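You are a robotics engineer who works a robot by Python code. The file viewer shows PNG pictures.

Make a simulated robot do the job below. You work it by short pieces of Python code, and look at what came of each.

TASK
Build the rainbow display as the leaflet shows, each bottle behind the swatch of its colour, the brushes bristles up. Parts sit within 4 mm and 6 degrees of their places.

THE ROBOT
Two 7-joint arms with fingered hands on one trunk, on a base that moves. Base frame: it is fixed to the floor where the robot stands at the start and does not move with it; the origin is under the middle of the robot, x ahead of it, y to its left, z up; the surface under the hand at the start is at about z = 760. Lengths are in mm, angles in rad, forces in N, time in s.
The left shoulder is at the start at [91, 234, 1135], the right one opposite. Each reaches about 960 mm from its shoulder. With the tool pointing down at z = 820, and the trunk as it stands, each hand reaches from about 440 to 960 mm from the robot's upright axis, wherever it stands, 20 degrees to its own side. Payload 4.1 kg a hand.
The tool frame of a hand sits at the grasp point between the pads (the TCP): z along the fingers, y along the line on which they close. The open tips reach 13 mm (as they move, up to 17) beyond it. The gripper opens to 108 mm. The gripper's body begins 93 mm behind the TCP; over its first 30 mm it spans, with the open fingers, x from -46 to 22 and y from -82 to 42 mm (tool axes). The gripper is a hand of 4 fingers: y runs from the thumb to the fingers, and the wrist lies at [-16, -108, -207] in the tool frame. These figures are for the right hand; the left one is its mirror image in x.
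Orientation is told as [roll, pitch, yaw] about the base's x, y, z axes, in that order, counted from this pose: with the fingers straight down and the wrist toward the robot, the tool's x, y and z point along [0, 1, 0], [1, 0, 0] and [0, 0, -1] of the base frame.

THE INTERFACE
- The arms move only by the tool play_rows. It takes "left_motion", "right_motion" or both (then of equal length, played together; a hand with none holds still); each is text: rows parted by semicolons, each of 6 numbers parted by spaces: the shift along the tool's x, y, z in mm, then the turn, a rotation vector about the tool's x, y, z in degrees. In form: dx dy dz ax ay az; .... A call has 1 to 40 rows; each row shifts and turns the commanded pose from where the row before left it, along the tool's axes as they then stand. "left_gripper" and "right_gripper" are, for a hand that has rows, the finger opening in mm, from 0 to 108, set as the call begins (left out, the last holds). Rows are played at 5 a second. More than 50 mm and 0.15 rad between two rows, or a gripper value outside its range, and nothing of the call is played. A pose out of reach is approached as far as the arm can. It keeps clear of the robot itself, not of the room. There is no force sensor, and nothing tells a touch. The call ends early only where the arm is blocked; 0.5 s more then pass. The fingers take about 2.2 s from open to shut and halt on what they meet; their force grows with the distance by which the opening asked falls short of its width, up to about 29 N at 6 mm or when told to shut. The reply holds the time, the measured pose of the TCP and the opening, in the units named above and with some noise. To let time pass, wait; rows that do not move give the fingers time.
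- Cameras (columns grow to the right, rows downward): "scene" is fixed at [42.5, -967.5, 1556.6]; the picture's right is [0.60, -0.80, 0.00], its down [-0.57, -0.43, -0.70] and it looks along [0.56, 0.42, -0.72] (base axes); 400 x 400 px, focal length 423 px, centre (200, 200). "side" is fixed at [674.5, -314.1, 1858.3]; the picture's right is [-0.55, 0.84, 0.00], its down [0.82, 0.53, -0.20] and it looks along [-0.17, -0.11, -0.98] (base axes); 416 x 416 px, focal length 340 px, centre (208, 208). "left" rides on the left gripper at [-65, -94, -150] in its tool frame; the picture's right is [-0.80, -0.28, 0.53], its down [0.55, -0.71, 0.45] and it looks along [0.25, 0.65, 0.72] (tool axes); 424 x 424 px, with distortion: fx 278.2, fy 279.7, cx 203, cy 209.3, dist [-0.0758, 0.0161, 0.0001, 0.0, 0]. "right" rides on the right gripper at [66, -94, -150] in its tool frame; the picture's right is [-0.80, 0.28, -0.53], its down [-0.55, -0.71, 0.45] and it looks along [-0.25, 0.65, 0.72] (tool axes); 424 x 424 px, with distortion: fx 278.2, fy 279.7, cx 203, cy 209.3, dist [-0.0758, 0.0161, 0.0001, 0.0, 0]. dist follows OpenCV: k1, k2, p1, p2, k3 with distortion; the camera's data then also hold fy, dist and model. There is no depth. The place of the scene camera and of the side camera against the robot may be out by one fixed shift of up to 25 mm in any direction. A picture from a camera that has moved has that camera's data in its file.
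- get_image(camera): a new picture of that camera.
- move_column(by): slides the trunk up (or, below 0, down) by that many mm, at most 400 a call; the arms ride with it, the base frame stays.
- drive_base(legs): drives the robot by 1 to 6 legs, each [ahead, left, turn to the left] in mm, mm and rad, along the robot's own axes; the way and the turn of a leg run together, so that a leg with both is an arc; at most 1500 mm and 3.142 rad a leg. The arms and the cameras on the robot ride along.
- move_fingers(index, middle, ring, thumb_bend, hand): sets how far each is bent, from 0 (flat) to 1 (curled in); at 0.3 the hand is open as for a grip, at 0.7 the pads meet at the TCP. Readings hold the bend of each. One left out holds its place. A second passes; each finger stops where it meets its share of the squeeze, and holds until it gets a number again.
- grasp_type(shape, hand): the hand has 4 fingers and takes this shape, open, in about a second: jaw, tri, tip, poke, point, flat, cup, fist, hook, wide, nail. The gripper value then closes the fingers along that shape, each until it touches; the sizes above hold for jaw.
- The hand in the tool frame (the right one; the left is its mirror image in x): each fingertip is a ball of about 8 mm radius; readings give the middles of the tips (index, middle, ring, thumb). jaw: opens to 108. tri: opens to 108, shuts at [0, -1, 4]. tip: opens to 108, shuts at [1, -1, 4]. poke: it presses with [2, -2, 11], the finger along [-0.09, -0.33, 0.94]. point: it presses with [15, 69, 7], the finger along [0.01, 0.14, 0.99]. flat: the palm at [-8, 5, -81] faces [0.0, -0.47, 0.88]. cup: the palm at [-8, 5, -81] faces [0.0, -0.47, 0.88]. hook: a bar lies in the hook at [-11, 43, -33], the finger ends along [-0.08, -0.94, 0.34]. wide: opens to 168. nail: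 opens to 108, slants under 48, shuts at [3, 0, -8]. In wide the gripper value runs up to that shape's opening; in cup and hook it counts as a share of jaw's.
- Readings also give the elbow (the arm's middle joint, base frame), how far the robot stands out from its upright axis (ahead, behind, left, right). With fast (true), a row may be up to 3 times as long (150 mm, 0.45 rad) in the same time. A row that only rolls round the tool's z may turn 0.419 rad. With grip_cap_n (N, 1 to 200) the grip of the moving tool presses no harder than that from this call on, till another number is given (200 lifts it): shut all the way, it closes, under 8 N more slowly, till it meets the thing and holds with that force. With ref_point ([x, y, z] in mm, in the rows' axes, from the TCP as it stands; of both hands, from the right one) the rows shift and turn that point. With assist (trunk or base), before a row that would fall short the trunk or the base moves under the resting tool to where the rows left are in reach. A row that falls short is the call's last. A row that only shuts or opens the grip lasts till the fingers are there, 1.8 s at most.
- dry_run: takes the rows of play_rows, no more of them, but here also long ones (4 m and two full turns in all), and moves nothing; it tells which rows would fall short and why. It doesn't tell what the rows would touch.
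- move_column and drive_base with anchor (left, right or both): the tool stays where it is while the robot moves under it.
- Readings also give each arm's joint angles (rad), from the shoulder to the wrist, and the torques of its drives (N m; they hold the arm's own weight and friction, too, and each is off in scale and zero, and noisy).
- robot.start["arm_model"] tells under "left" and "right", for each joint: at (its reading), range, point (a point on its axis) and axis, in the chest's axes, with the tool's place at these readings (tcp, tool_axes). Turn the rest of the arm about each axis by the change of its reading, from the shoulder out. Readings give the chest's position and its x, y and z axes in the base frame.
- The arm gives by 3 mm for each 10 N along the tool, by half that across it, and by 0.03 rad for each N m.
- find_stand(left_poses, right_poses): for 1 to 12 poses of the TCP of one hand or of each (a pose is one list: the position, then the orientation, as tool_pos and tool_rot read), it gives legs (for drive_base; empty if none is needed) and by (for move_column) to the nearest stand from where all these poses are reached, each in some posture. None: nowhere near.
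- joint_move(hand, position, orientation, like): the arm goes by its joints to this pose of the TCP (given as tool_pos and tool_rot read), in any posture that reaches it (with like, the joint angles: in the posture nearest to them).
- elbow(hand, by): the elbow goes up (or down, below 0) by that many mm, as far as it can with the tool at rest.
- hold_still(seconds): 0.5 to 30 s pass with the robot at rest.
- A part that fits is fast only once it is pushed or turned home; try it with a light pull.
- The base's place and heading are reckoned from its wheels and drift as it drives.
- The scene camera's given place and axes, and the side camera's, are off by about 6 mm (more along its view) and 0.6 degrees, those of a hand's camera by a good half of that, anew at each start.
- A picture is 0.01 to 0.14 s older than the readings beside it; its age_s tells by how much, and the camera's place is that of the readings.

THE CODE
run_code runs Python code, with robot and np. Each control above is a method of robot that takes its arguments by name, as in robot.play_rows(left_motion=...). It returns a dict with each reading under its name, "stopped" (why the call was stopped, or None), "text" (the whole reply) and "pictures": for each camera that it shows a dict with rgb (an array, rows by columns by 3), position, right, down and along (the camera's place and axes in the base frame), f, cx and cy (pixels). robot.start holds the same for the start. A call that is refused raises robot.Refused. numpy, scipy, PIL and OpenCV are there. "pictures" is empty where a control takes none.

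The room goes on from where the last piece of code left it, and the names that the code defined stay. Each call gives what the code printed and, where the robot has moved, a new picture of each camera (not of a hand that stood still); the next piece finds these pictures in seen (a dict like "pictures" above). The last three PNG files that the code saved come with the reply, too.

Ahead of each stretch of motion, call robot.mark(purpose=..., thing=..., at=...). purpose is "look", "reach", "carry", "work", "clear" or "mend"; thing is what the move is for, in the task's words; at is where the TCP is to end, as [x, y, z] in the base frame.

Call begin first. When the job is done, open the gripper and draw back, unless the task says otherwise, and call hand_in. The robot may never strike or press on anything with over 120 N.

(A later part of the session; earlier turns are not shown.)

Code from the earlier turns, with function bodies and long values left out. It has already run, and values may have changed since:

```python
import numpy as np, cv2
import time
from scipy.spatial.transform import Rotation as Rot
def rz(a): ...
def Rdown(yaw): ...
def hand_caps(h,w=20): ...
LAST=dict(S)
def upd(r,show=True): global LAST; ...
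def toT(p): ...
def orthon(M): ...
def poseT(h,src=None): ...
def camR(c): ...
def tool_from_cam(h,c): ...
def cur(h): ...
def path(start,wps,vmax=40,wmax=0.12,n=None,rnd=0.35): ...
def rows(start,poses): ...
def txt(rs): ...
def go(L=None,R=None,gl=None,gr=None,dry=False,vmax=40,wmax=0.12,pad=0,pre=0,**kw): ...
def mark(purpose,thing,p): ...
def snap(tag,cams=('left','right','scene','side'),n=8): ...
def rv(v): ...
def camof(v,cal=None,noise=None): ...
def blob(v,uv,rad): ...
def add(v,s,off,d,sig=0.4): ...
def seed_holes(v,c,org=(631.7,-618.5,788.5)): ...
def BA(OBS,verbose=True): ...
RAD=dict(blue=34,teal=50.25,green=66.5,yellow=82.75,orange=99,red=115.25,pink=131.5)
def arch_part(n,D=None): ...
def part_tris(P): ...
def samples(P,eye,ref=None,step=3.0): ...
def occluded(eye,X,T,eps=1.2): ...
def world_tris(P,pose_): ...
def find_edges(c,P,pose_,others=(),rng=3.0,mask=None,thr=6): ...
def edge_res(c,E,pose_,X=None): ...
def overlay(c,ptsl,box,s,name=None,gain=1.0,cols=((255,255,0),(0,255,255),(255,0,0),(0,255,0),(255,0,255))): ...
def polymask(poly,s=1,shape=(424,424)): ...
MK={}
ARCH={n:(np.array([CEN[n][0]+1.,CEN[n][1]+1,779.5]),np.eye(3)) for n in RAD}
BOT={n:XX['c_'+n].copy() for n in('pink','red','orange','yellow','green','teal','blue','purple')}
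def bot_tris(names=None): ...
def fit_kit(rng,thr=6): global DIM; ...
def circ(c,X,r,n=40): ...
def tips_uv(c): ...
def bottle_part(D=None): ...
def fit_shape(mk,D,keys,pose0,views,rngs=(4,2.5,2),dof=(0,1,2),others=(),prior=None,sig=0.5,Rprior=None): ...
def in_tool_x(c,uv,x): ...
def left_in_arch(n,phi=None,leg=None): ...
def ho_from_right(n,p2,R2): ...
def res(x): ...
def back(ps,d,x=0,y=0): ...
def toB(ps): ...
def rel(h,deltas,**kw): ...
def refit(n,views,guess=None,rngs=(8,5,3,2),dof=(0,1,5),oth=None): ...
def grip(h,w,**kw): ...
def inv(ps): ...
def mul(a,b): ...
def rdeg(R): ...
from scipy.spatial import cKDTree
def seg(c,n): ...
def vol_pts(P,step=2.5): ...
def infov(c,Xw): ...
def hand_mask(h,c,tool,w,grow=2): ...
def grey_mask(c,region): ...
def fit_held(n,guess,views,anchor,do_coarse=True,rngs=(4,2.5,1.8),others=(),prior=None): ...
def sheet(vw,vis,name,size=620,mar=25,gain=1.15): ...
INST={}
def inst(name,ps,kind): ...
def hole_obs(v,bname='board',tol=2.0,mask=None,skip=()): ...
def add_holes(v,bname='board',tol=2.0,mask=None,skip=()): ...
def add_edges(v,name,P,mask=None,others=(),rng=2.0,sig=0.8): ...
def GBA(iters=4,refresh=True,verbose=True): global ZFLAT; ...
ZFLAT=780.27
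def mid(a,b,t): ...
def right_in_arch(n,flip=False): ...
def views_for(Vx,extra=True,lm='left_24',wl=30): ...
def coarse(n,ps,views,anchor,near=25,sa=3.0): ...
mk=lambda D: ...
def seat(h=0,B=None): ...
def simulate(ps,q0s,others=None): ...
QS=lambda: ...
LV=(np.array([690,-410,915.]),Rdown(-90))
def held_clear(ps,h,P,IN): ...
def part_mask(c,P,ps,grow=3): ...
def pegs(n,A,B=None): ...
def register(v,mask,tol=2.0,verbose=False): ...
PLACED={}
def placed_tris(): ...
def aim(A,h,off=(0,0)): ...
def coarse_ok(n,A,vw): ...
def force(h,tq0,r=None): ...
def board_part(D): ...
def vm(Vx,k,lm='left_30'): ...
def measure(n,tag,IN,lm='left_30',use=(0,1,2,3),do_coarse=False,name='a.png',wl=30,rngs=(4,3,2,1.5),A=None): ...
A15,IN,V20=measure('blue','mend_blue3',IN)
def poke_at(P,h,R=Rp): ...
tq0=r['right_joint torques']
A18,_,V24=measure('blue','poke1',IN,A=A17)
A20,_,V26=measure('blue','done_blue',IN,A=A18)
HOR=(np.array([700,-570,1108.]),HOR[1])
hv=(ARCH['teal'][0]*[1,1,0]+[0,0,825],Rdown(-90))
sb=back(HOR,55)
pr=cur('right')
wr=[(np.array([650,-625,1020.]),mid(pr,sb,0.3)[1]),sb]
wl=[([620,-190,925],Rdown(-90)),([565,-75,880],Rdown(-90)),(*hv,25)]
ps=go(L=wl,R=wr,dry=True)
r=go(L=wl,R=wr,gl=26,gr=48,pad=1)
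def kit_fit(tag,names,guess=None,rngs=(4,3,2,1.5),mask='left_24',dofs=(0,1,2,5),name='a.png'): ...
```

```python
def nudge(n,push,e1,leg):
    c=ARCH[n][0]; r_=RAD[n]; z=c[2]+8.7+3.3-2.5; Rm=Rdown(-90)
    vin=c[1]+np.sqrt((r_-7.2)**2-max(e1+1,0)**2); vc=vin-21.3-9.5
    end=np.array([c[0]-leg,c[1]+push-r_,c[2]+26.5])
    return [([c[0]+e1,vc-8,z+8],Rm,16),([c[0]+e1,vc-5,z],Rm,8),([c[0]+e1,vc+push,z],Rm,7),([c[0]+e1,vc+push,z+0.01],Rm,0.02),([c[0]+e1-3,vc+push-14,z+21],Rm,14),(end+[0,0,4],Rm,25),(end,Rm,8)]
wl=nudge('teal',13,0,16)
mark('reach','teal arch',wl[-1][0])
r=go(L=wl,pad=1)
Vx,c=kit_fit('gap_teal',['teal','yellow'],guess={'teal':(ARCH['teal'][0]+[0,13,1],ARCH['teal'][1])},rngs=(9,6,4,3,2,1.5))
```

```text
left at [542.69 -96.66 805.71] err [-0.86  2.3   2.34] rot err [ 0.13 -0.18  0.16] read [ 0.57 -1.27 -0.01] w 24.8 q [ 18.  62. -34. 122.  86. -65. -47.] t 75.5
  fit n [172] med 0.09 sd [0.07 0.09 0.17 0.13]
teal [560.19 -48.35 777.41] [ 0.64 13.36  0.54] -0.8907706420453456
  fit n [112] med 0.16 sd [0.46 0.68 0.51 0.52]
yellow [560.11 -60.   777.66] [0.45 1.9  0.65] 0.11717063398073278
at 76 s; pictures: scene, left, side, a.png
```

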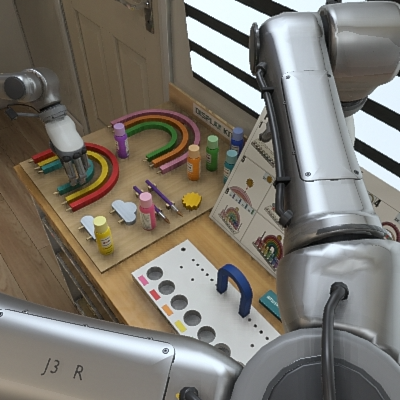

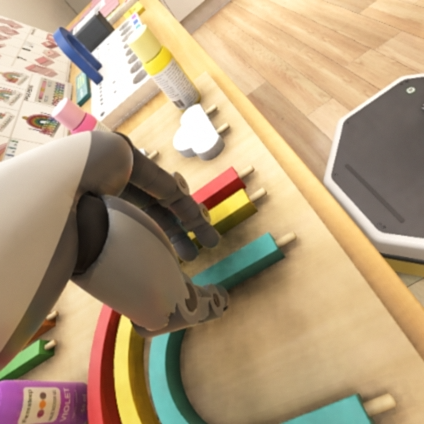

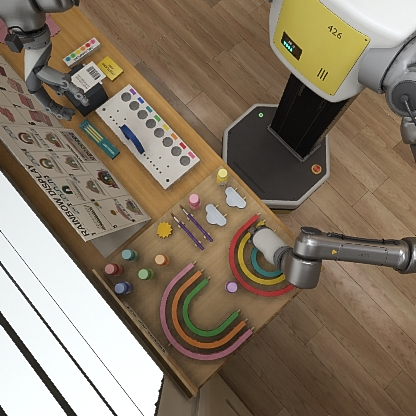

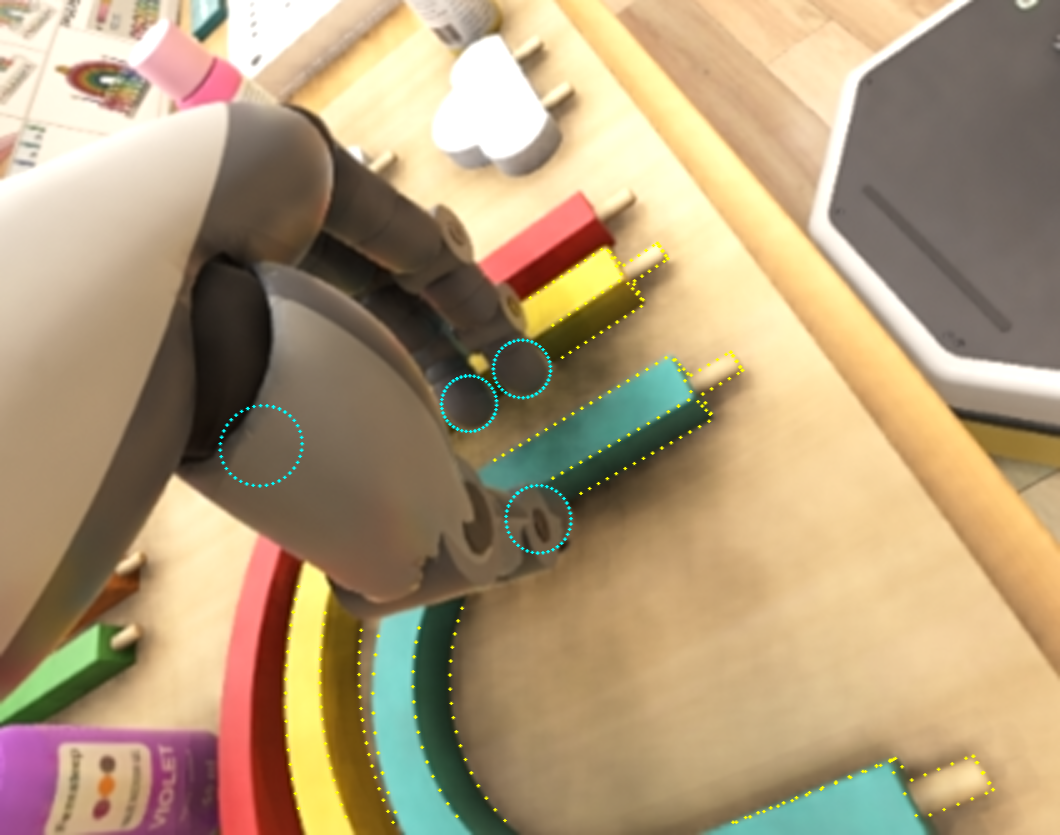

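```python
def pick_arch(n,phi,leg,dy=0.5):
    G=mul(ARCH[n],left_in_arch(n,phi,leg)); G=(G[0]+G[1]@[0,-dy,0]+[0,0,0.3],G[1])
    mark('reach',n+' arch',G[0])
    r=go(L=[(G[0]+[0,0,12],G[1],10),(*G,8)],wmax=0.05); print(r['left_fingertips'])
    r=grip('left',0)
    Vx=snap('grip_'+n,('left',)); c=camof(Vx['left'])
    oth=[world_tris(arch_part(k),ARCH[k]) for k in ARCH if k!=n and abs(ARCH[k][0][0]-ARCH[n][0][0])<80]
    A,vis=fit_held(n,ARCH[n],[(c,MK['left_shut'])],left_in_arch(n,phi,leg)[0],do_coarse=False,rngs=(6,4,3,2,1.5),others=oth)
    overlay(c,[vis[0],tips_uv(c)],(0,90,424,424),2.5,'a.png',1.1)
    INL=mul(inv(c['tool']),A); e=mul(INL,left_in_arch(n,phi,leg)); print('grasp point in left',e[0],rdeg(e[1])); return INL
INL=pick_arch('teal',-90,16)
```

```text
left at [ 544.01 -101.33  788.24] err [ 0.59 -3.48  5.53] rot err [-0.94 -0.42 -0.22] read [-0.84 -0.14  0.66] w 25.4 q [ 18.  60. -35. 119.  86. -65. -51.] t 76.9
[[-9.0, 19.9, 3.6], [9.2, 19.5, 3.5], [26.7, -7.4, -59.7], [1.0, -21.3, 3.3]]
left w 9.5 tips [[-10.2, 11.2, 5.6], [9.5, 12.3, 3.3], [27.6, -7.2, -60.9], [-0.9, -14.4, 2.4]] at [543.38 -99.88 783.67] t 78.2
  fit n [113] med 0.11 sd [0.12 0.23 0.28 0.95 0.42 0.23]
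  moved [-1.01  0.33  1.88] rot(own axes) [-0.42 -1.25 -2.18]
grasp point in left [-1.   -1.84 -0.61] [-0.36  1.34  2.13]
at 78 s; pictures: scene, left, side, a.png
```

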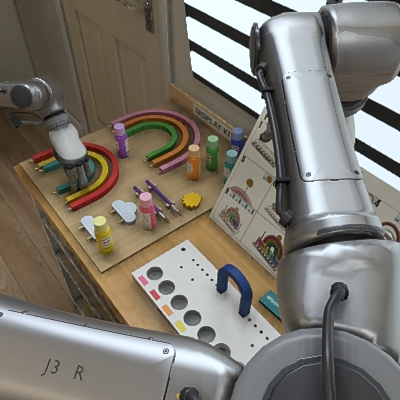

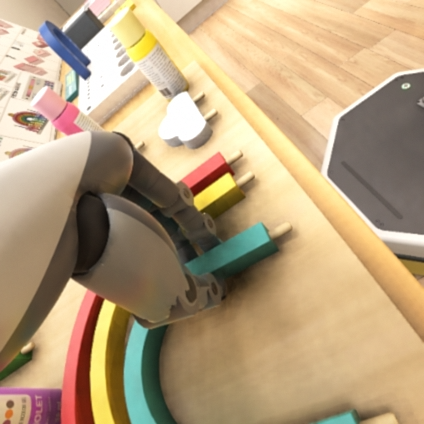

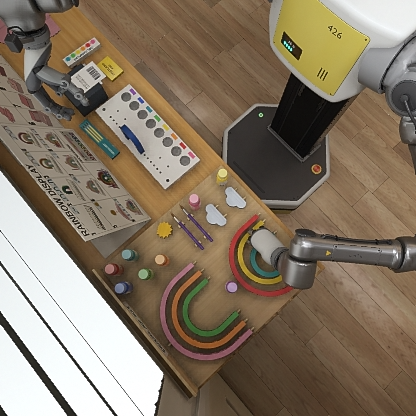

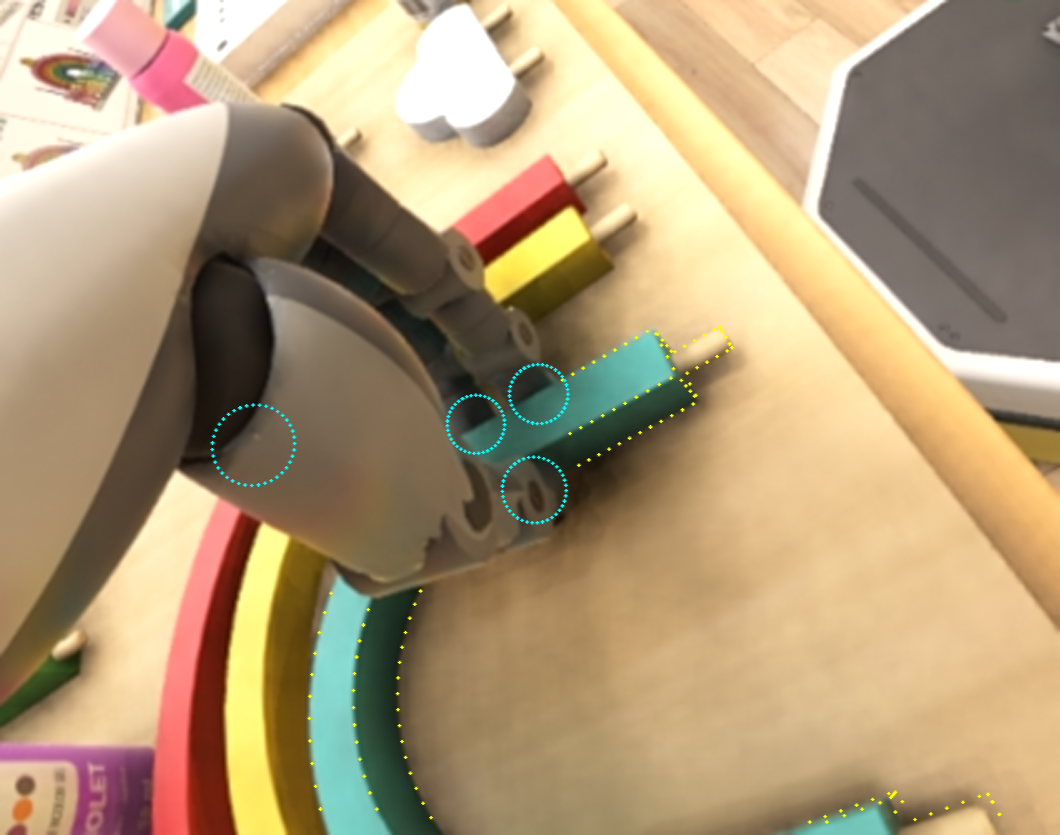

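```python
def env_dist(X,skip=()):
    "distance of points to bottles, leaflet and placed parts"
    d={}
    for n,b in BOT.items():
        if n in skip: continue
        dr=np.hypot(X[:,0]-b[0],X[:,1]-b[1])-17; dz=X[:,2]-b[2]
        d['b_'+n]=np.where(dz>0,np.hypot(np.maximum(dr,0),dz),dr)
    e=np.array([148,261.]);L=np.linalg.norm(e);e/=L; q=np.c_[X[:,0]-755,X[:,2]-766]; t=np.clip(q@e,0,L)
    d['leaflet']=np.hypot(np.linalg.norm(q-t[:,None]*e,axis=1),np.maximum(X[:,1]+394,0))
    bx=np.maximum(np.abs(X-[590,-885,800])-[75,70,45],0); d['printer']=np.linalg.norm(bx,axis=1)
    for n,(P,ps) in PLACED.items():
        if n in skip: continue
        d['p_'+n]=cKDTree(surf(P)@ps[1].T+ps[0]).query(X)[0]
    return d
def surf(P):
    T=part_tris(P); X=[T.reshape(-1,3),T.mean(1)]
    for a,b in((0,1),(1,2),(2,0)):
        long=np.linalg.norm(T[:,a]-T[:,b],axis=1)>10
        for t in np.linspace(.1,.9,7): X.append(T[long,a]*t+T[long,b]*(1-t))
    return np.unique(np.round(np.vstack(X)/2)*2,axis=0)
def env_check(ps,held=None,w=None,skip=()):
    for h in ps:
        So,ro=hand_caps(h,(w or {}).get(h,20)); best=(1e9,);bh=(1e9,)
        for i,(p,R) in enumerate(ps[h]):
            for k,d in env_dist(So@R.T+p,skip).items():
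                m=(d-ro).min()
                if m<best[0]: best=(round(m),k,i)
            if held and held[0]==h:
                A=mul((p,R),held[2]); 
                for k,d in env_dist(surf(held[1])[::2]@A[1].T+A[0],skip).items():
                    if d.min()<bh[0]: bh=(round(d.min()),k,i)
        print(' env',h,'hand',best,'held',bh)
for n in BOT: BOT[n]=INST['p_c_'+n]['ps'][0].copy()
print(BOT)
def carry_ho(n,INL,lift=(0,0,110),viaz=1010,play=True):
    HOA=mul(HOR,inv(right_in_arch(n))); HOL=mul(HOA,inv(INL)); p0,R0_=cur('left')
    a=(p0+lift,R0_); m=mid(a,HOL,0.5); m[0][2]=max(m[0][2],viaz)
    wp=[(*a,32),m,HOL]
    ps=go(L=wp,dry=True); simulate(ps,QS()); env_check(ps,('left',arch_part(n),INL)); hc=held_clear(ps,'left',arch_part(n),INL)
    return wp
del ARCH['teal']
wp=carry_ho('teal',INL)
```

```text
{'pink': array([ 619.93, -328.94,  869.28]), 'red': array([ 935.01, -334.28,  868.33]), 'orange': array([ 810.06, -260.6 ,  870.2 ]), 'yellow': array([ 503.35, -330.35,  870.01]), 'green': array([ 872.88, -259.95,  868.83]), 'teal': array([ 872.9 , -334.8 ,  869.14]), 'blue': array([ 948.03, -274.3 ,  868.39]), 'purple': array([707.92, -64.35, 869.81])}
18 rows; every row is in reach
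left fingertips at the last pose, as now bent (base frame): [[473.0, -700.0, 1027.0], [472.0, -713.0, 1041.0], [456.0, -681.0, 1100.0], [494.0, -696.0, 1044.0]]
arm-arm clearance [350, 350, 350, 350, 350, 349, 349, 349, 324, 286, 250, 215, 183, 154, 128, 108, 97, 91]
 env left hand (101, 'b_pink', 7) held (69, 'b_purple', 4)
held: clearance, lowest z [(612, 776), (599, 798), (582, 830), (564, 860), (535, 884), (495, 901), (452, 916), (408, 931), (364, 946), (320, 959), (277, 970), (234, 977), (191, 981), (150, 985), (109, 988), (71, 992), (47, 995), (39, 997)]
at 78 s; pictures: scene, side
```

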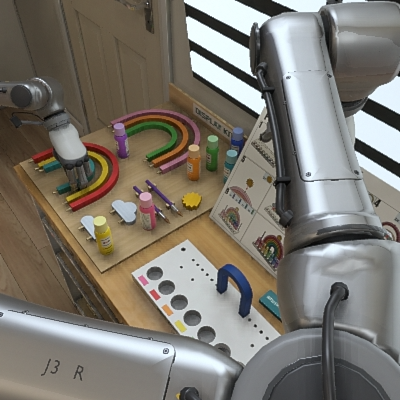

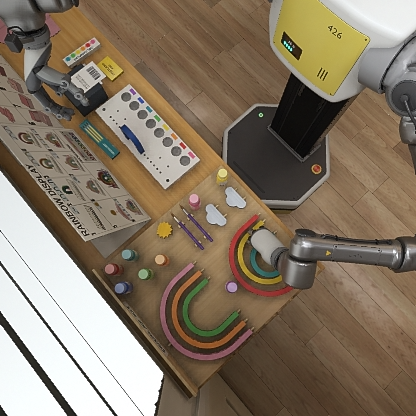

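```python
def ho_views(Vx,rm='right_48'):
    cl,cr=camof(Vx['left']),camof(Vx['right'])
    out=[(cl,MK['left_shut']|hand_mask('right',cl,cr['tool'],48,0)),(cr,MK[rm]|hand_mask('left',cr,cl['tool'],8,0))]
    for k in('scene','side'):
        if k in Vx: c=camof(Vx[k]); c['wt']=0.3; out.append((c,hand_mask('left',c,cl['tool'],8,0)|hand_mask('right',c,cr['tool'],48,0)))
    return out
def ho_measure(n,INL,tag,do_coarse=True):
    Vx=snap(tag); vw=ho_views(Vx); A=mul(vw[0][0]['tool'],INL); an=inv(INL)[0]
    A0=A
    if do_coarse: A=coarse(n,A,vw[:2],an,sa=1.5)
    A,vis=fit_held(n,A,vw,an,do_coarse=False,rngs=(4,3,2,1.5))
    print('droop',rdeg(A0[1].T@A[1])); sheet(vw,vis,'a.png',size=520)
    e=mul(inv(vw[1][0]['tool']),mul(A,right_in_arch(n))); print('apex in right',e[0],rdeg(e[1]))
    return A,mul(inv(vw[0][0]['tool']),A),Vx
mark('carry','teal arch',wp[-1][0])
r=go(L=wp,pad=1); print(r['left_fingertips'])
A,INL,Vx=ho_measure('teal',INL,'ho_teal')
```

```text
left at [ 644.49 -550.75 1040.97] err [-1.2   1.67 -2.44] rot err [-0.1  -0.01  0.1 ] read [ 0.85 -0.82 -0.07] w 6.3 q [ 66.  19. -56. 114.  63. -67. -67.] t 83.3
[[-9.7, 9.9, 5.2], [7.7, 12.1, 2.5], [27.1, -3.7, -71.2], [-0.8, -13.0, 2.9]]
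  fit n [98, 135, 173, 218] med 0.08 sd [0.1  0.17 0.14 0.4  0.2  0.29]
  moved [-1.32  0.73 -1.71] rot(own axes) [-0.89  0.66 -0.89]
droop [ 1.31  6.6  -3.78]
apex in right [-4.79  4.85 55.59] [ 6.8   3.86 -1.18]
at 83 s; pictures: scene, left, side, a.png
```

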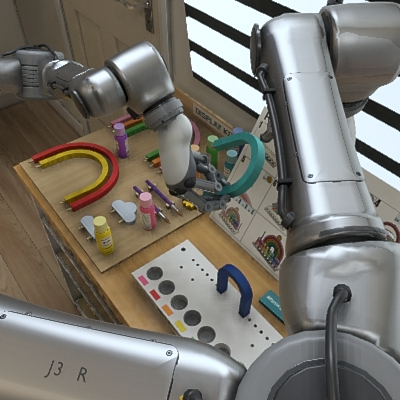

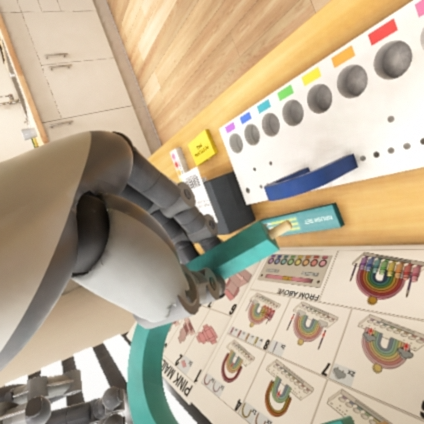

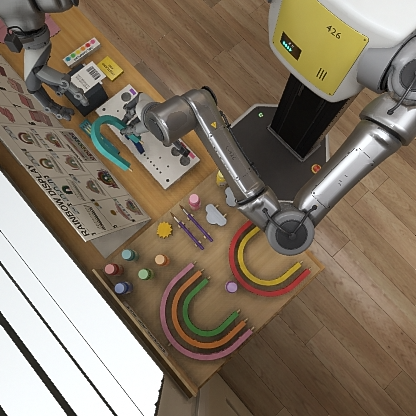

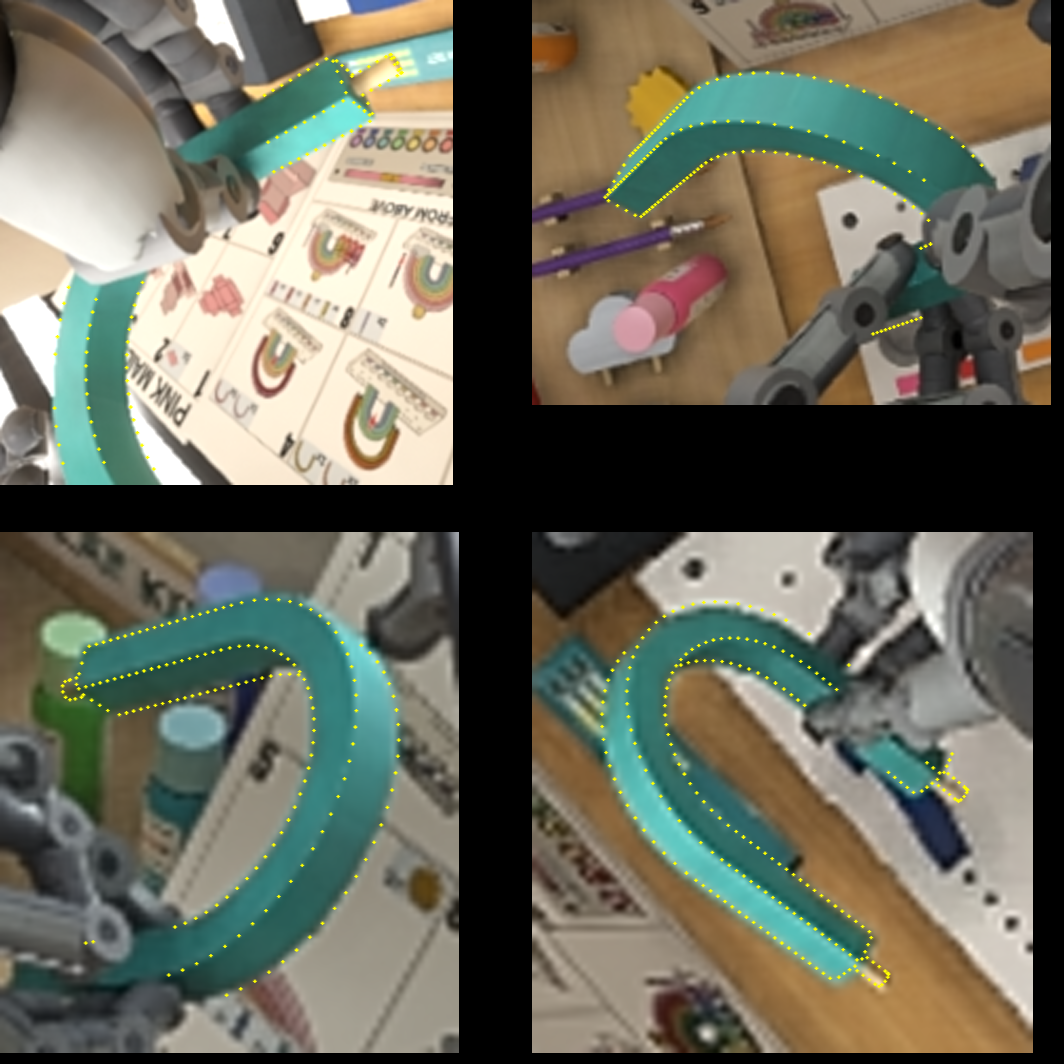

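```python
def go(L=None,R=None,gl=None,gr=None,dry=False,vmax=40,wmax=0.12,pad=0,pre=0,delay={},**kw):
    w={h:x for h,x in(('left',L),('right',R)) if x is not None}
    st={h:cur(h) for h in w}; dl={h:pre+delay.get(h,0) for h in w}
    ps={h:(path(st[h],w[h],vmax,wmax) if len(w[h]) else []) for h in w}
    n=max([len(ps[h])+dl[h] for h in ps]+[0]); a={}
    for h in w:
        if len(w[h]): ps[h]=path(st[h],w[h],vmax,wmax,n-dl[h])
        ps[h]=[st[h]]*dl[h]+ps[h]
        rs=rows(st[h],ps[h]); rs=rs+[np.zeros(6)]*(n-len(rs)+pad)
        if not rs: rs=[np.zeros(6)]
        a[h+'_motion']=txt(rs)
    if dry:
        r=robot.dry_run(**a); print(n,'rows;',r['text'].split('\n')[0] if 'every row is in reach' in r['text'] else r['text']); return ps
    if gl is not None:a['left_gripper']=gl
    if gr is not None:a['right_gripper']=gr
    r=upd(robot.play_rows(**a,**kw))
    for h in w:
        p,Rm=cur(h); tp,tR=(w[h][-1][0],w[h][-1][1]) if len(w[h]) else st[h]
        print(h,'at',p,'err',p-np.array(tp),'rot err',np.degrees(Rot.from_matrix(Rm@tR.T).as_rotvec()),'w',r[h+'_width'],'q',np.round(np.degrees(r[h+'_joint angles'])),'t',r['t'])
    return r
def take_over(n,A,INL):
    G=mul(A,right_in_arch(n)); G=(G[0]+G[1]@[1,1.7,0],G[1])
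    wp=[(back(G,26)[0],G[1],25),(*G,14)]
    go(R=wp,dry=True); mark('reach',n+' arch',G[0])
    r=go(R=wp,gr=40)
    r=grip('right',0)
    Vx=snap('both_'+n); vw=ho_views(Vx,'right_shut')
    A,vis=fit_held(n,A,vw,[RAD[n],0,0],do_coarse=False,rngs=(4,3,2,1.5)); sheet(vw,vis,'a.png',size=520)
    INR=mul(inv(vw[1][0]['tool']),A); e=mul(INR,right_in_arch(n)); print('in right',e[0],rdeg(e[1])); return INR
INR=take_over('teal',A,INL)
def plan_to_board(n,INR,LV,h=None):
    h=h or (62+np.sqrt(2*(RAD[n]-9)*11))
    T=mul(seat(h),inv(INR)); pr=cur('right'); pl=cur('left')
    m=mid(pr,T,0.55); m[0][2]=max(m[0][2],T[0][2]+45); m[0][1]-=10
    wr=[m,(*T,30)]
    b=back(pl,45); m=mid(b,LV,0.45); m[0][2]=max(m[0][2],1020); m[0][0]=min(m[0][0],b[0][0])
    wl=[(*b,22),m,LV]
    ps=go(L=wl,R=wr,dry=True,pre=3,delay={'right':3}); simulate(ps,QS()); env_check(ps,('right',arch_part(n),INR),w={'left':30}); held_clear(ps,'right',arch_part(n),INR)
    return wl,wr
wl,wr=plan_to_board('teal',INR,LV)
```

```text
5 rows; every row is in reach
right at [ 701.46 -574.95 1100.85] err [-0.39  0.32  0.02] rot err [ 0.16  0.23 -0.16] w 40.6 q [ 65.  75. -50. 115.  99. -71. 105.] t 85.5
right w 15.6 tips [[8.8, 13.2, 3.8], [-8.6, 14.1, 3.9], [-27.4, -8.4, -62.3], [-0.6, -14.5, 2.8]] at [ 701.24 -574.82 1100.75] t 87.2
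  fit n [81, 117, 112, 199] med 0.08 sd [0.09 0.13 0.11 0.23 0.18 0.27]
  moved [1.5  1.45 0.11] rot(own axes) [-0.63 -1.42  1.93]
in right [ 1.25 -0.86  0.2 ] [-1.59 -2.06  0.4 ]
18 rows; every row is in reach
arm-arm clearance [50, 50, 50, 52, 54, 61, 70, 65, 58, 57, 60, 67, 82, 99, 113, 128, 140, 144]
 env left hand (74, 'b_pink', 17) held (1000000000.0,)
 env right hand (89, 'p_blue', 17) held (1, 'p_blue', 14)
held: clearance, lowest z [(10, 997), (10, 997), (10, 997), (9, 997), (16, 997), (30, 997), (33, 994), (34, 983), (42, 965), (51, 948), (39, 931), (28, 917), (31, 903), (52, 891), (70, 881), (87, 872), (100, 868), (105, 866)]
at 87 s; pictures: scene, right, side, a.png
```

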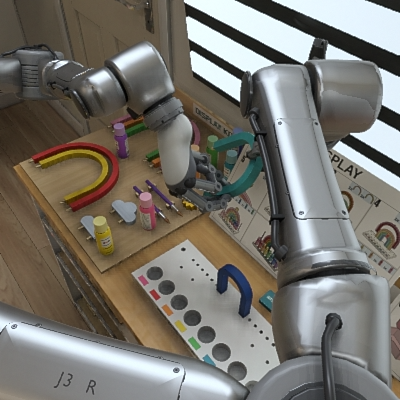

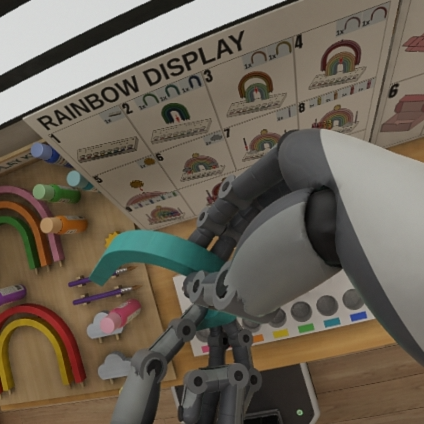

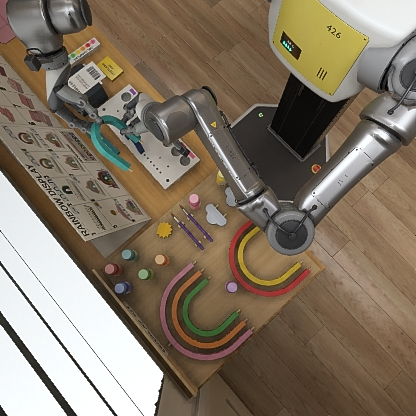

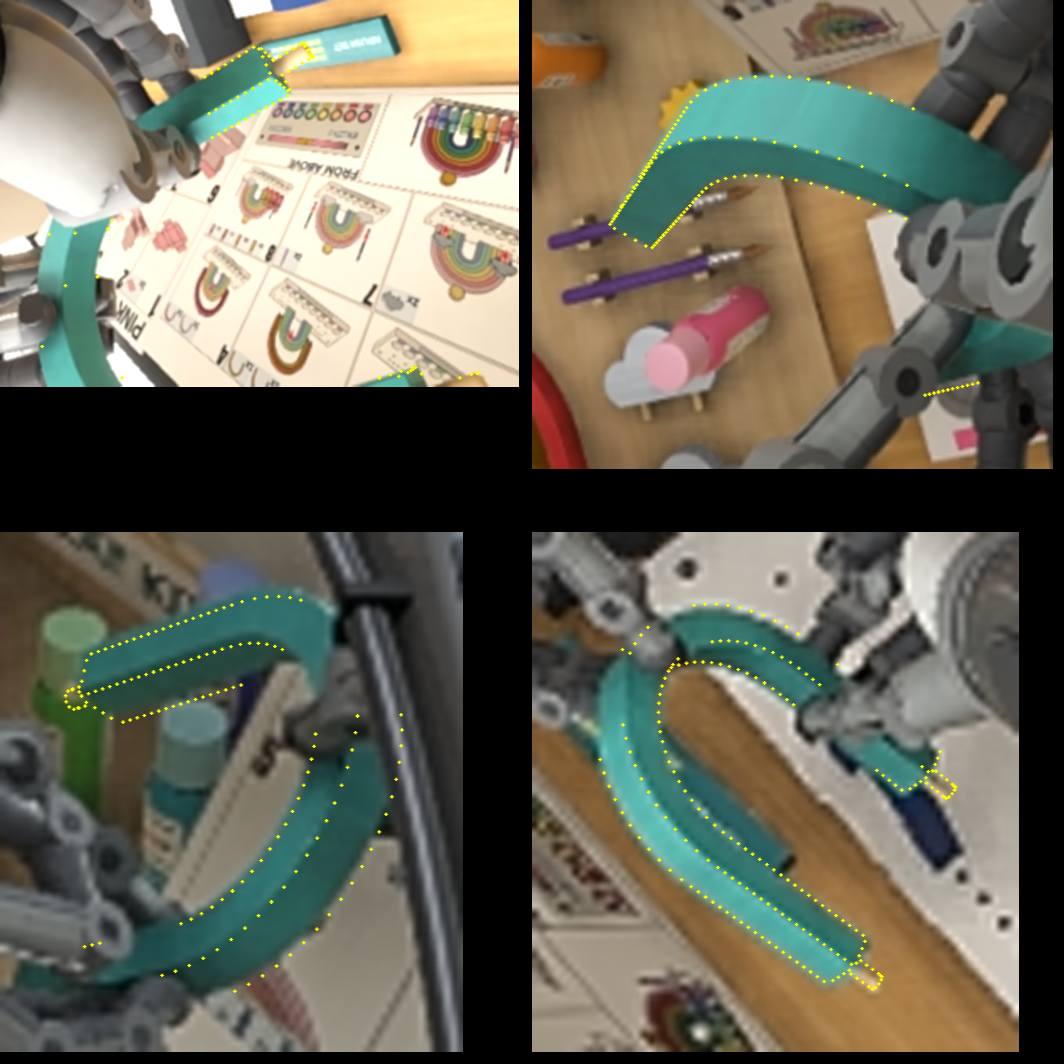

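```python
def plan_to_board(n,INR,LV):
    Ro=RAD[n]-9; htop=62+Ro+13.8     # height at which the peg tips are level with the inner arch's top
    Th=mul(seat(htop+22),inv(INR)); T=mul(seat(62+np.sqrt(2*Ro*17)),inv(INR)); pr=cur('right'); pl=cur('left')
    m=mid(pr,Th,0.5); m[0][2]=max(m[0][2],Th[0][2]+20); m[0][1]-=12
    wr=[m,Th,(*T,25)]
    b=back(pl,45); m=mid(b,LV,0.5); m[0][2]=max(m[0][2],1030); m[0][0]=min(m[0][0],b[0][0]); m[0][1]+=25
    wl=[(*b,22),m,LV]
    ps=go(L=wl,R=wr,dry=True,pre=3,delay={'right':3}); simulate(ps,QS()); env_check(ps,('right',arch_part(n),INR),w={'left':30}); held_clear(ps,'right',arch_part(n),INR)
    return wl,wr
wl,wr=plan_to_board('teal',INR,LV)
```

```text
19 rows; every row is in reach
arm-arm clearance [50, 50, 50, 51, 53, 56, 66, 62, 60, 66, 77, 87, 98, 112, 121, 136, 144, 145, 145]
 env left hand (74, 'b_pink', 18) held (1000000000.0,)
 env right hand (96, 'p_blue', 18) held (11, 'p_blue', 18)
held: clearance, lowest z [(10, 997), (10, 997), (10, 997), (9, 997), (11, 997), (24, 997), (36, 994), (41, 983), (53, 970), (57, 958), (50, 947), (44, 938), (49, 930), (61, 923), (75, 918), (89, 914), (98, 898), (103, 880), (105, 874)]
at 87 s; pictures: scene, side
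```

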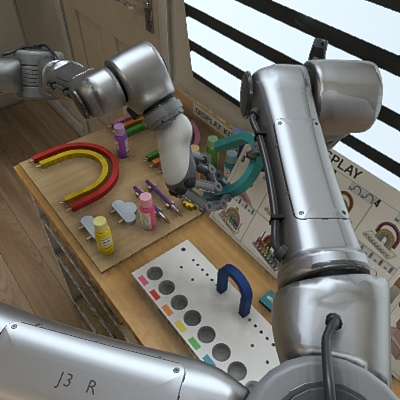

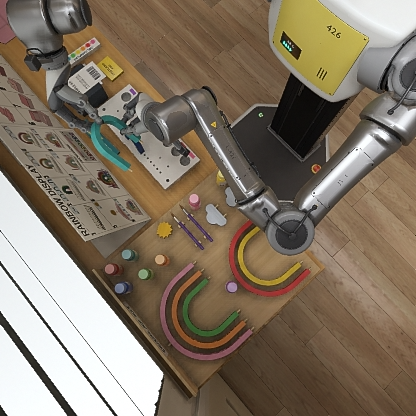

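```python
wr[-1]=(wr[-1][0]+[0,0,12],wr[-1][1],25)
mark('carry','teal arch',wr[-1][0])
r=go(L=wl,R=wr,gl=30,pre=3,delay={'right':3},pad=2); print(r['right_fingertips'])
A,INR,Vx=measure('teal','pre_teal',INR,do_coarse=True)
```

```text
left at [ 691.7  -409.77  915.87] err [1.7  0.23 0.87] rot err [ 0.05  0.22 -0.14] w 30.9 q [ 55.  24. -47.  97.  74. -76. -22.] t 92.6
right at [ 634.79 -618.4  1015.43] err [ 0.96 -0.48  0.82] rot err [ 0.03 -0.46  0.27] w 11.1 q [ 57.  80. -62. 141.  48. -73.  82.] t 92.6
[[11.4, 11.6, 3.6], [-8.8, 12.5, 3.4], [-26.4, -3.8, -71.4], [-0.6, -14.5, 2.8]]
  reg left 10 [-0.31  0.22 -0.04] [-0.01  0.    0.03] res 0.04
  reg right 15 [-0.31 -0.75  1.53] [-0.05  0.02 -0.01] res 0.04
  fit n [167, 63, 78, 130] med 0.12 sd [0.1  0.36 0.48 1.31 0.3  0.18]
  moved [ 2.44 -2.26 -0.61] rot(own axes) [-1.33  3.94 -0.04]
in right [-19.1    1.56   6.52] [ 0.12 23.35 -2.61]
pegs L [ -3.56  28.97 126.77] R [ 1.09 38.83 83.6 ] tilt [25.41  1.36  3.05]
at 93 s; pictures: scene, right, left, side, a.png
```

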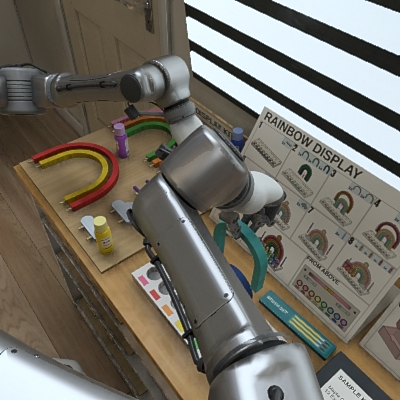

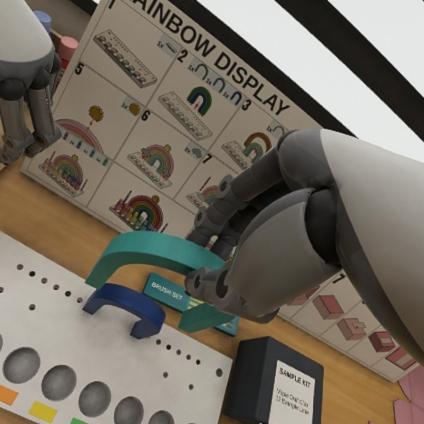

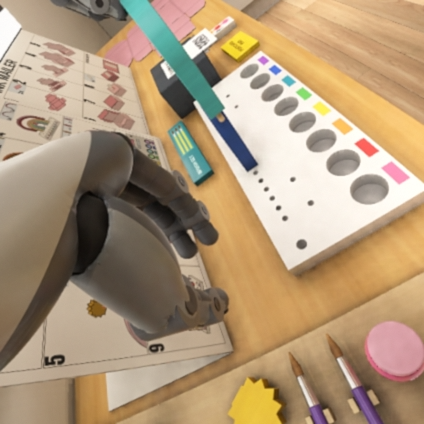

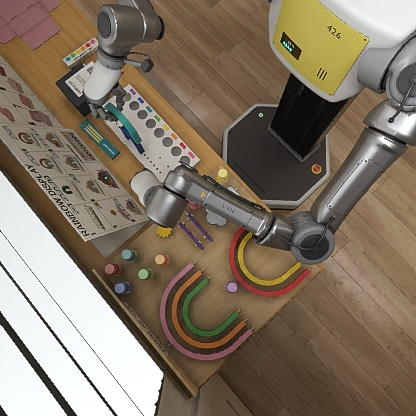

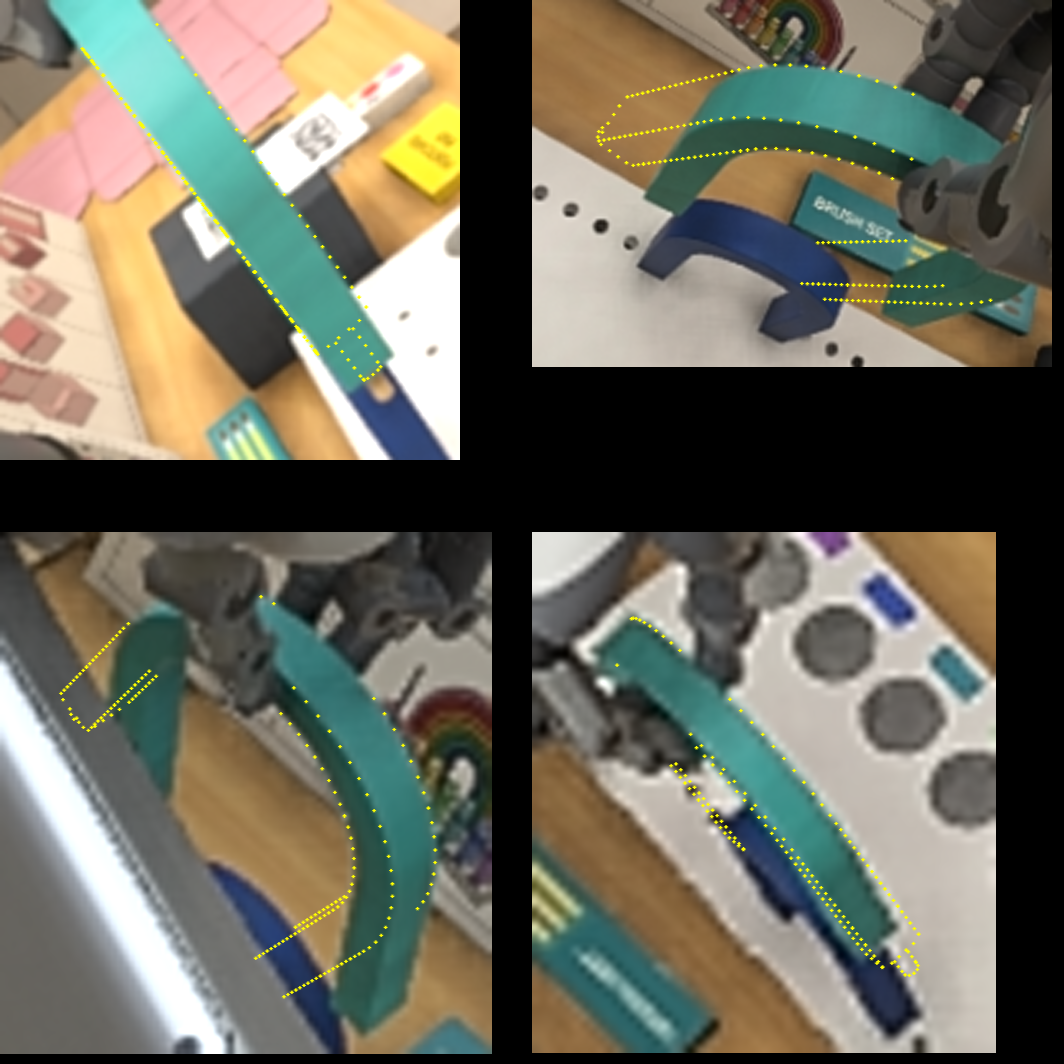

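```python
import io,contextlib
def score(P,A,views,others=()):
    s=0
    for c,m in views:
        E=find_edges(c,P,A,others,1.5,m)
        if len(E['idx']): r=edge_res(c,E,A)/E['w']; s+=(np.exp(-(r/0.5)**2)*E['w']).sum()*c.get('wt',1)
    return s
def multi(P,A0,views,anchor,others=(),extra=(),sig=4,k=6,seed=0):
    rs=np.random.RandomState(seed); a=np.array(anchor,float); aw=A0[0]+A0[1]@a; C=[A0]+list(extra)
    for i in range(k): R=rv(np.radians(rs.randn(3)*sig))@A0[1]; C.append((aw-R@a,R))
    out=[]
    for g in C:
        with contextlib.redirect_stdout(io.StringIO()):
            try: ps,_,_=fit_shape(lambda D:P,{},[],g,views,rngs=(10,7,5,3,2),dof=range(6),others=others,prior=lambda p:(p[0]+p[1]@a-aw)/1.5)
            except Exception as ex: continue
        out.append((score(P,ps,views,others),ps))
    out.sort(key=lambda t:-t[0]); print('  scores',[round(s) for s,_ in out]); return out[0][1]
def lid():
    B=INST['board']['ps']; return np.array([[[-126,186,0],[26,186,0],[26,-186,0]],[[-126,186,0],[26,-186,0],[-126,-186,0]]],float)@B[1].T+B[0]
def measure(n,tag,IN,lm='left_30',use=(0,1,2,3),search=False,name='a.png',wl=30,rngs=(4,3,2,1.5),A=None):
    Vx=snap(tag); vw=views_for(Vx,lm=lm,wl=wl); A=A or mul(vw[1][0]['tool'],IN); P=arch_part(n); oth=placed_tris()+[lid()]
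    if search: A=multi(P,A,vw[:2],[RAD[n],0,0],oth)
    for k,(c,m) in zip(('left','right'),vw):
        m2=m|part_mask(c,P,A,4)
        for Pp,ps in PLACED.values(): m2|=part_mask(c,Pp,ps,3)
        register(Vx[k],m2,tol=2.5)
    vw=views_for(Vx,lm=lm,wl=wl)
    for c,m in vw[2:]: c['wt']=0.4
    A,vis=fit_held(n,A,[vw[i] for i in use],[RAD[n],0,0],do_coarse=False,rngs=rngs,others=oth)
    sheet(vw,[find_edges(c,P,A,oth,2,m)['vis'] for c,m in vw],name,size=520)
    IN2=mul(inv(vw[1][0]['tool']),A); e=mul(IN2,right_in_arch(n)); print('in right',e[0],rdeg(e[1])); pegs(n,A)
    return A,IN2,Vx
IN0=inv(right_in_arch('teal')); IN0=(IN0[0]+[0,-1,0],IN0[1])
t0=time.time(); A,INR,Vx=measure('teal','pre_teal',IN0,search=True); print(time.time()-t0)
```

```text
scores [95, 95, 95, 95, 95, 95, 42]
  reg left 10 [-0.3   0.22 -0.05] [-0.01  0.    0.03] res 0.04
  reg right 15 [-0.31 -0.75  1.53] [-0.05  0.02 -0.01] res 0.04
  fit n [75, 170, 172, 147] med 0.05 sd [0.11 0.13 0.23 0.32 0.19 0.18]
  moved [ 0.13 -0.12  0.01] rot(own axes) [0.   0.16 0.47]
in right [2.95 0.5  2.07] [-0.01 -2.23 -2.21]
pegs L [-3.    0.06 98.06] R [ 2.1   0.19 98.31] tilt [-0.17  1.09  2.91]
15.534578561782837
at 93 s; pictures: a.png
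```

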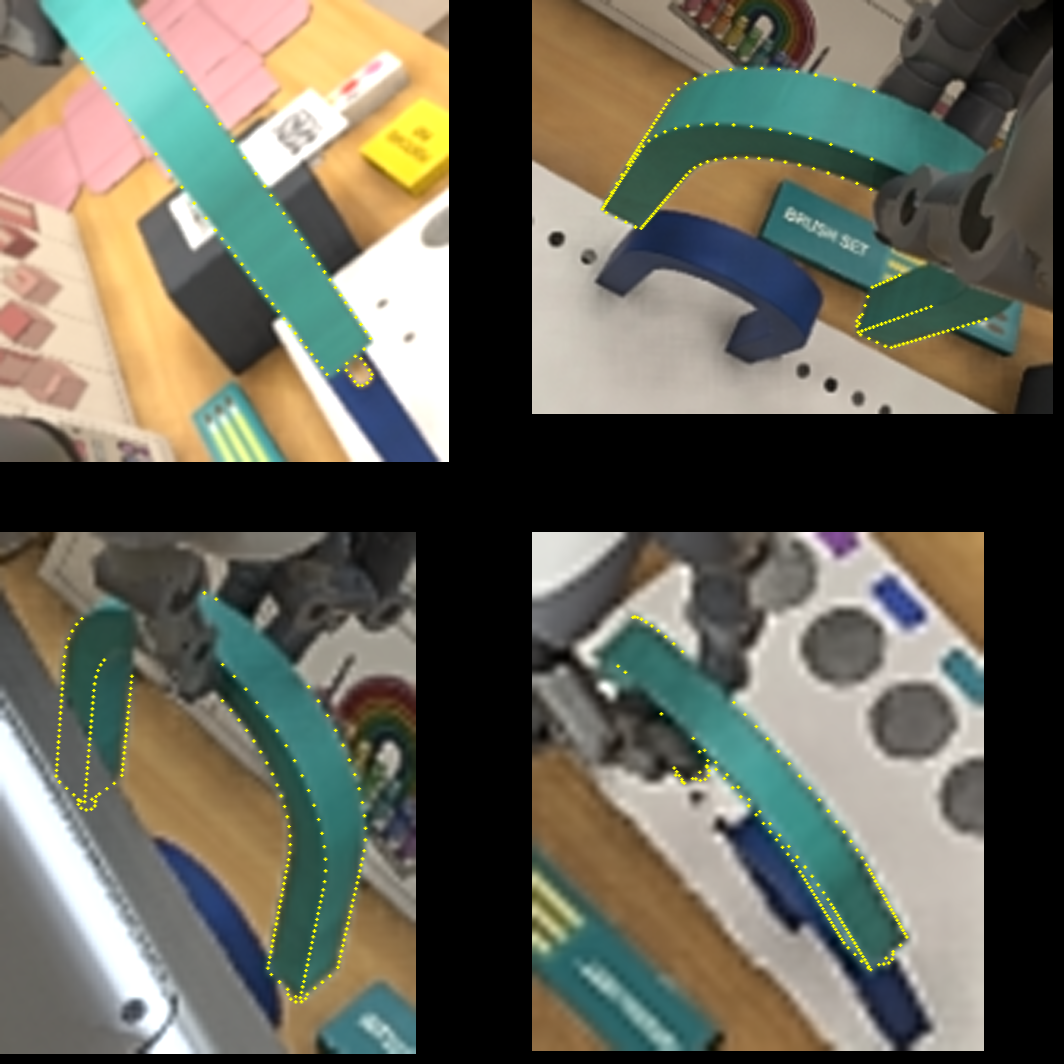

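```python
def lower(n,A,INR,h=3.2):
    h0=pegs(n,A)[0][2]; T1=aim(A,13.8+h0-18,(0,0.2)); T2=aim(A,13.8+h+12,(0,0.2)); T3=aim(A,13.8+h,(0,0.2))
    mark('carry',n+' arch',T3[0]); tq=LAST['right_joint torques']
    r=go(R=[(*T1,10),(*T2,20),(*T3,8)],wmax=0.03,pad=2); print(r['right_fingertips'],force('right',tq))
    return measure(n,'low_'+n,INR)
A,INR,Vx=lower('teal',A,INR)
```

```text
pegs L [-3.    0.06 98.06] R [ 2.1   0.19 98.31] tilt [-0.17  1.09  2.91]
right at [ 631.55 -618.84  921.55] err [-1.14 -0.19  1.09] rot err [-0.04  0.5  -0.1 ] w 11.1 q [ 45.  74. -67. 137.  30. -72.  87.] t 94.9
[[11.4, 11.6, 3.6], [-8.8, 12.5, 3.4], [-26.4, -3.8, -71.4], [-0.6, -14.5, 2.8]] [ 4.81  0.52 -3.75]
  reg left 10 [-0.24  0.14 -0.15] [-0.    0.    0.05] res 0.06
  reg right 13 [0.43 0.6  0.54] [-0.01  0.    0.05] res 0.03
  fit n [81, 157, 155, 129] med 0.04 sd [0.12 0.17 0.3  0.41 0.19 0.18]
  moved [0.31 0.16 0.68] rot(own axes) [-0.05  0.06 -0.32]
in right [2.5  0.41 1.91] [ 0.05 -1.89 -2.1 ]
pegs L [-1.54  1.61  3.73] R [-1.8   1.62  3.16] tilt [ 0.33  0.53 -0.14]
at 95 s; pictures: scene, right, side, a.png
```

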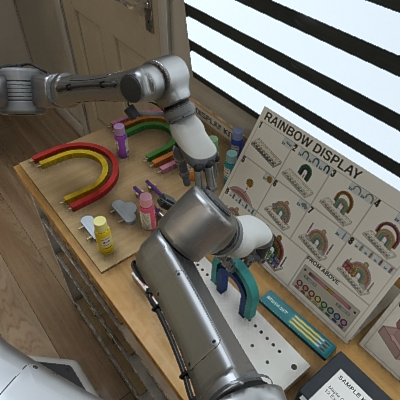

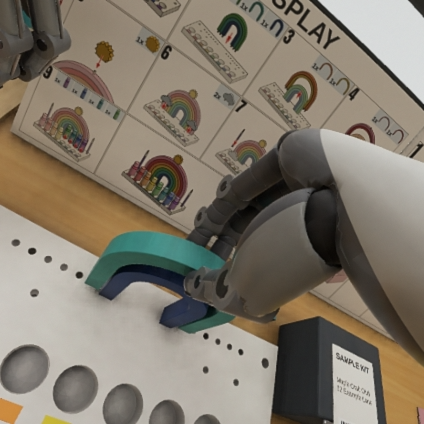

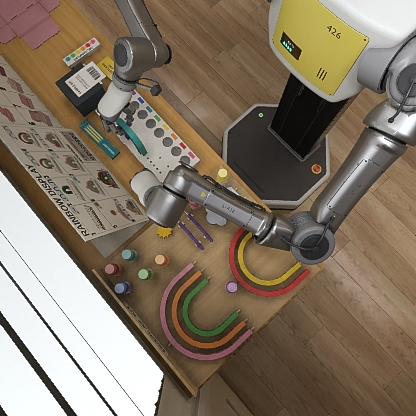

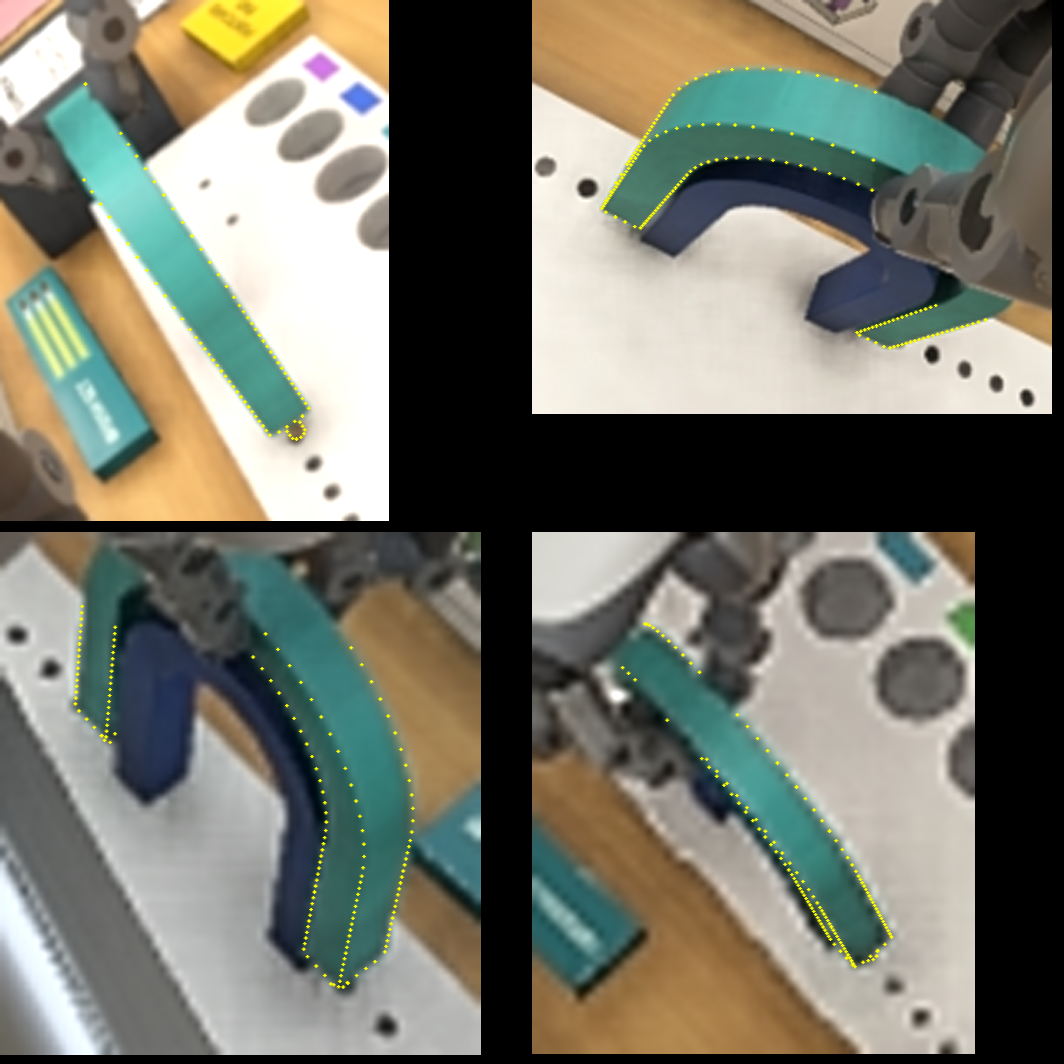

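```python
OFF=(-0.2,0.2)
def start_pegs(n,A,INR,d=4.0):
    global tq0
    tq0=LAST['right_joint torques']; h0=min(o[2] for o in pegs(n,A))
    T1=aim(A,13.8+max(2.6,h0-0.7),OFF); T2=aim(A,13.8-d,OFF)
    mark('work',n+' arch',aim(A,1,OFF)[0])
    r=go(R=[(*T1,1.2),(*T2,2.5)],wmax=0.015,pad=1); print(r['right_fingertips'],force('right',tq0))
    return measure(n,'ins_'+n,INR)
A,INR,Vx=start_pegs('teal',A,INR)
```

```text
pegs L [-1.54  1.61  3.73] R [-1.8   1.62  3.16] tilt [ 0.33  0.53 -0.14]
right at [ 632.27 -619.71  913.62] err [ 0.45 -0.2  -0.5 ] rot err [-0.16 -0.24  0.01] w 11.1 q [ 45.  73. -68. 136.  28. -72.  88.] t 96.7
[[11.4, 11.6, 3.6], [-8.8, 12.5, 3.4], [-26.4, -3.8, -71.4], [-0.6, -14.5, 2.8]] [ 1.    0.48 -0.55]
  reg left 10 [-0.31  0.18 -0.11] [-0.01  0.   -0.01] res 0.06
  reg right 13 [-0.14 -0.34  0.45] [-0.02  0.01 -0.06] res 0.03
  fit n [73, 156, 142, 115] med 0.04 sd [0.12 0.16 0.32 0.4  0.2  0.18]
  moved [-0.1  -0.4   0.58] rot(own axes) [ 0.02  0.16 -0.35]
in right [2.43 0.46 1.78] [ 0.21 -1.53 -2.18]
pegs L [-0.04 -0.57 -4.27] R [-0.09 -0.57 -4.62] tilt [ 0.2  -0.08 -0.03]
at 97 s; pictures: scene, right, side, a.png
```

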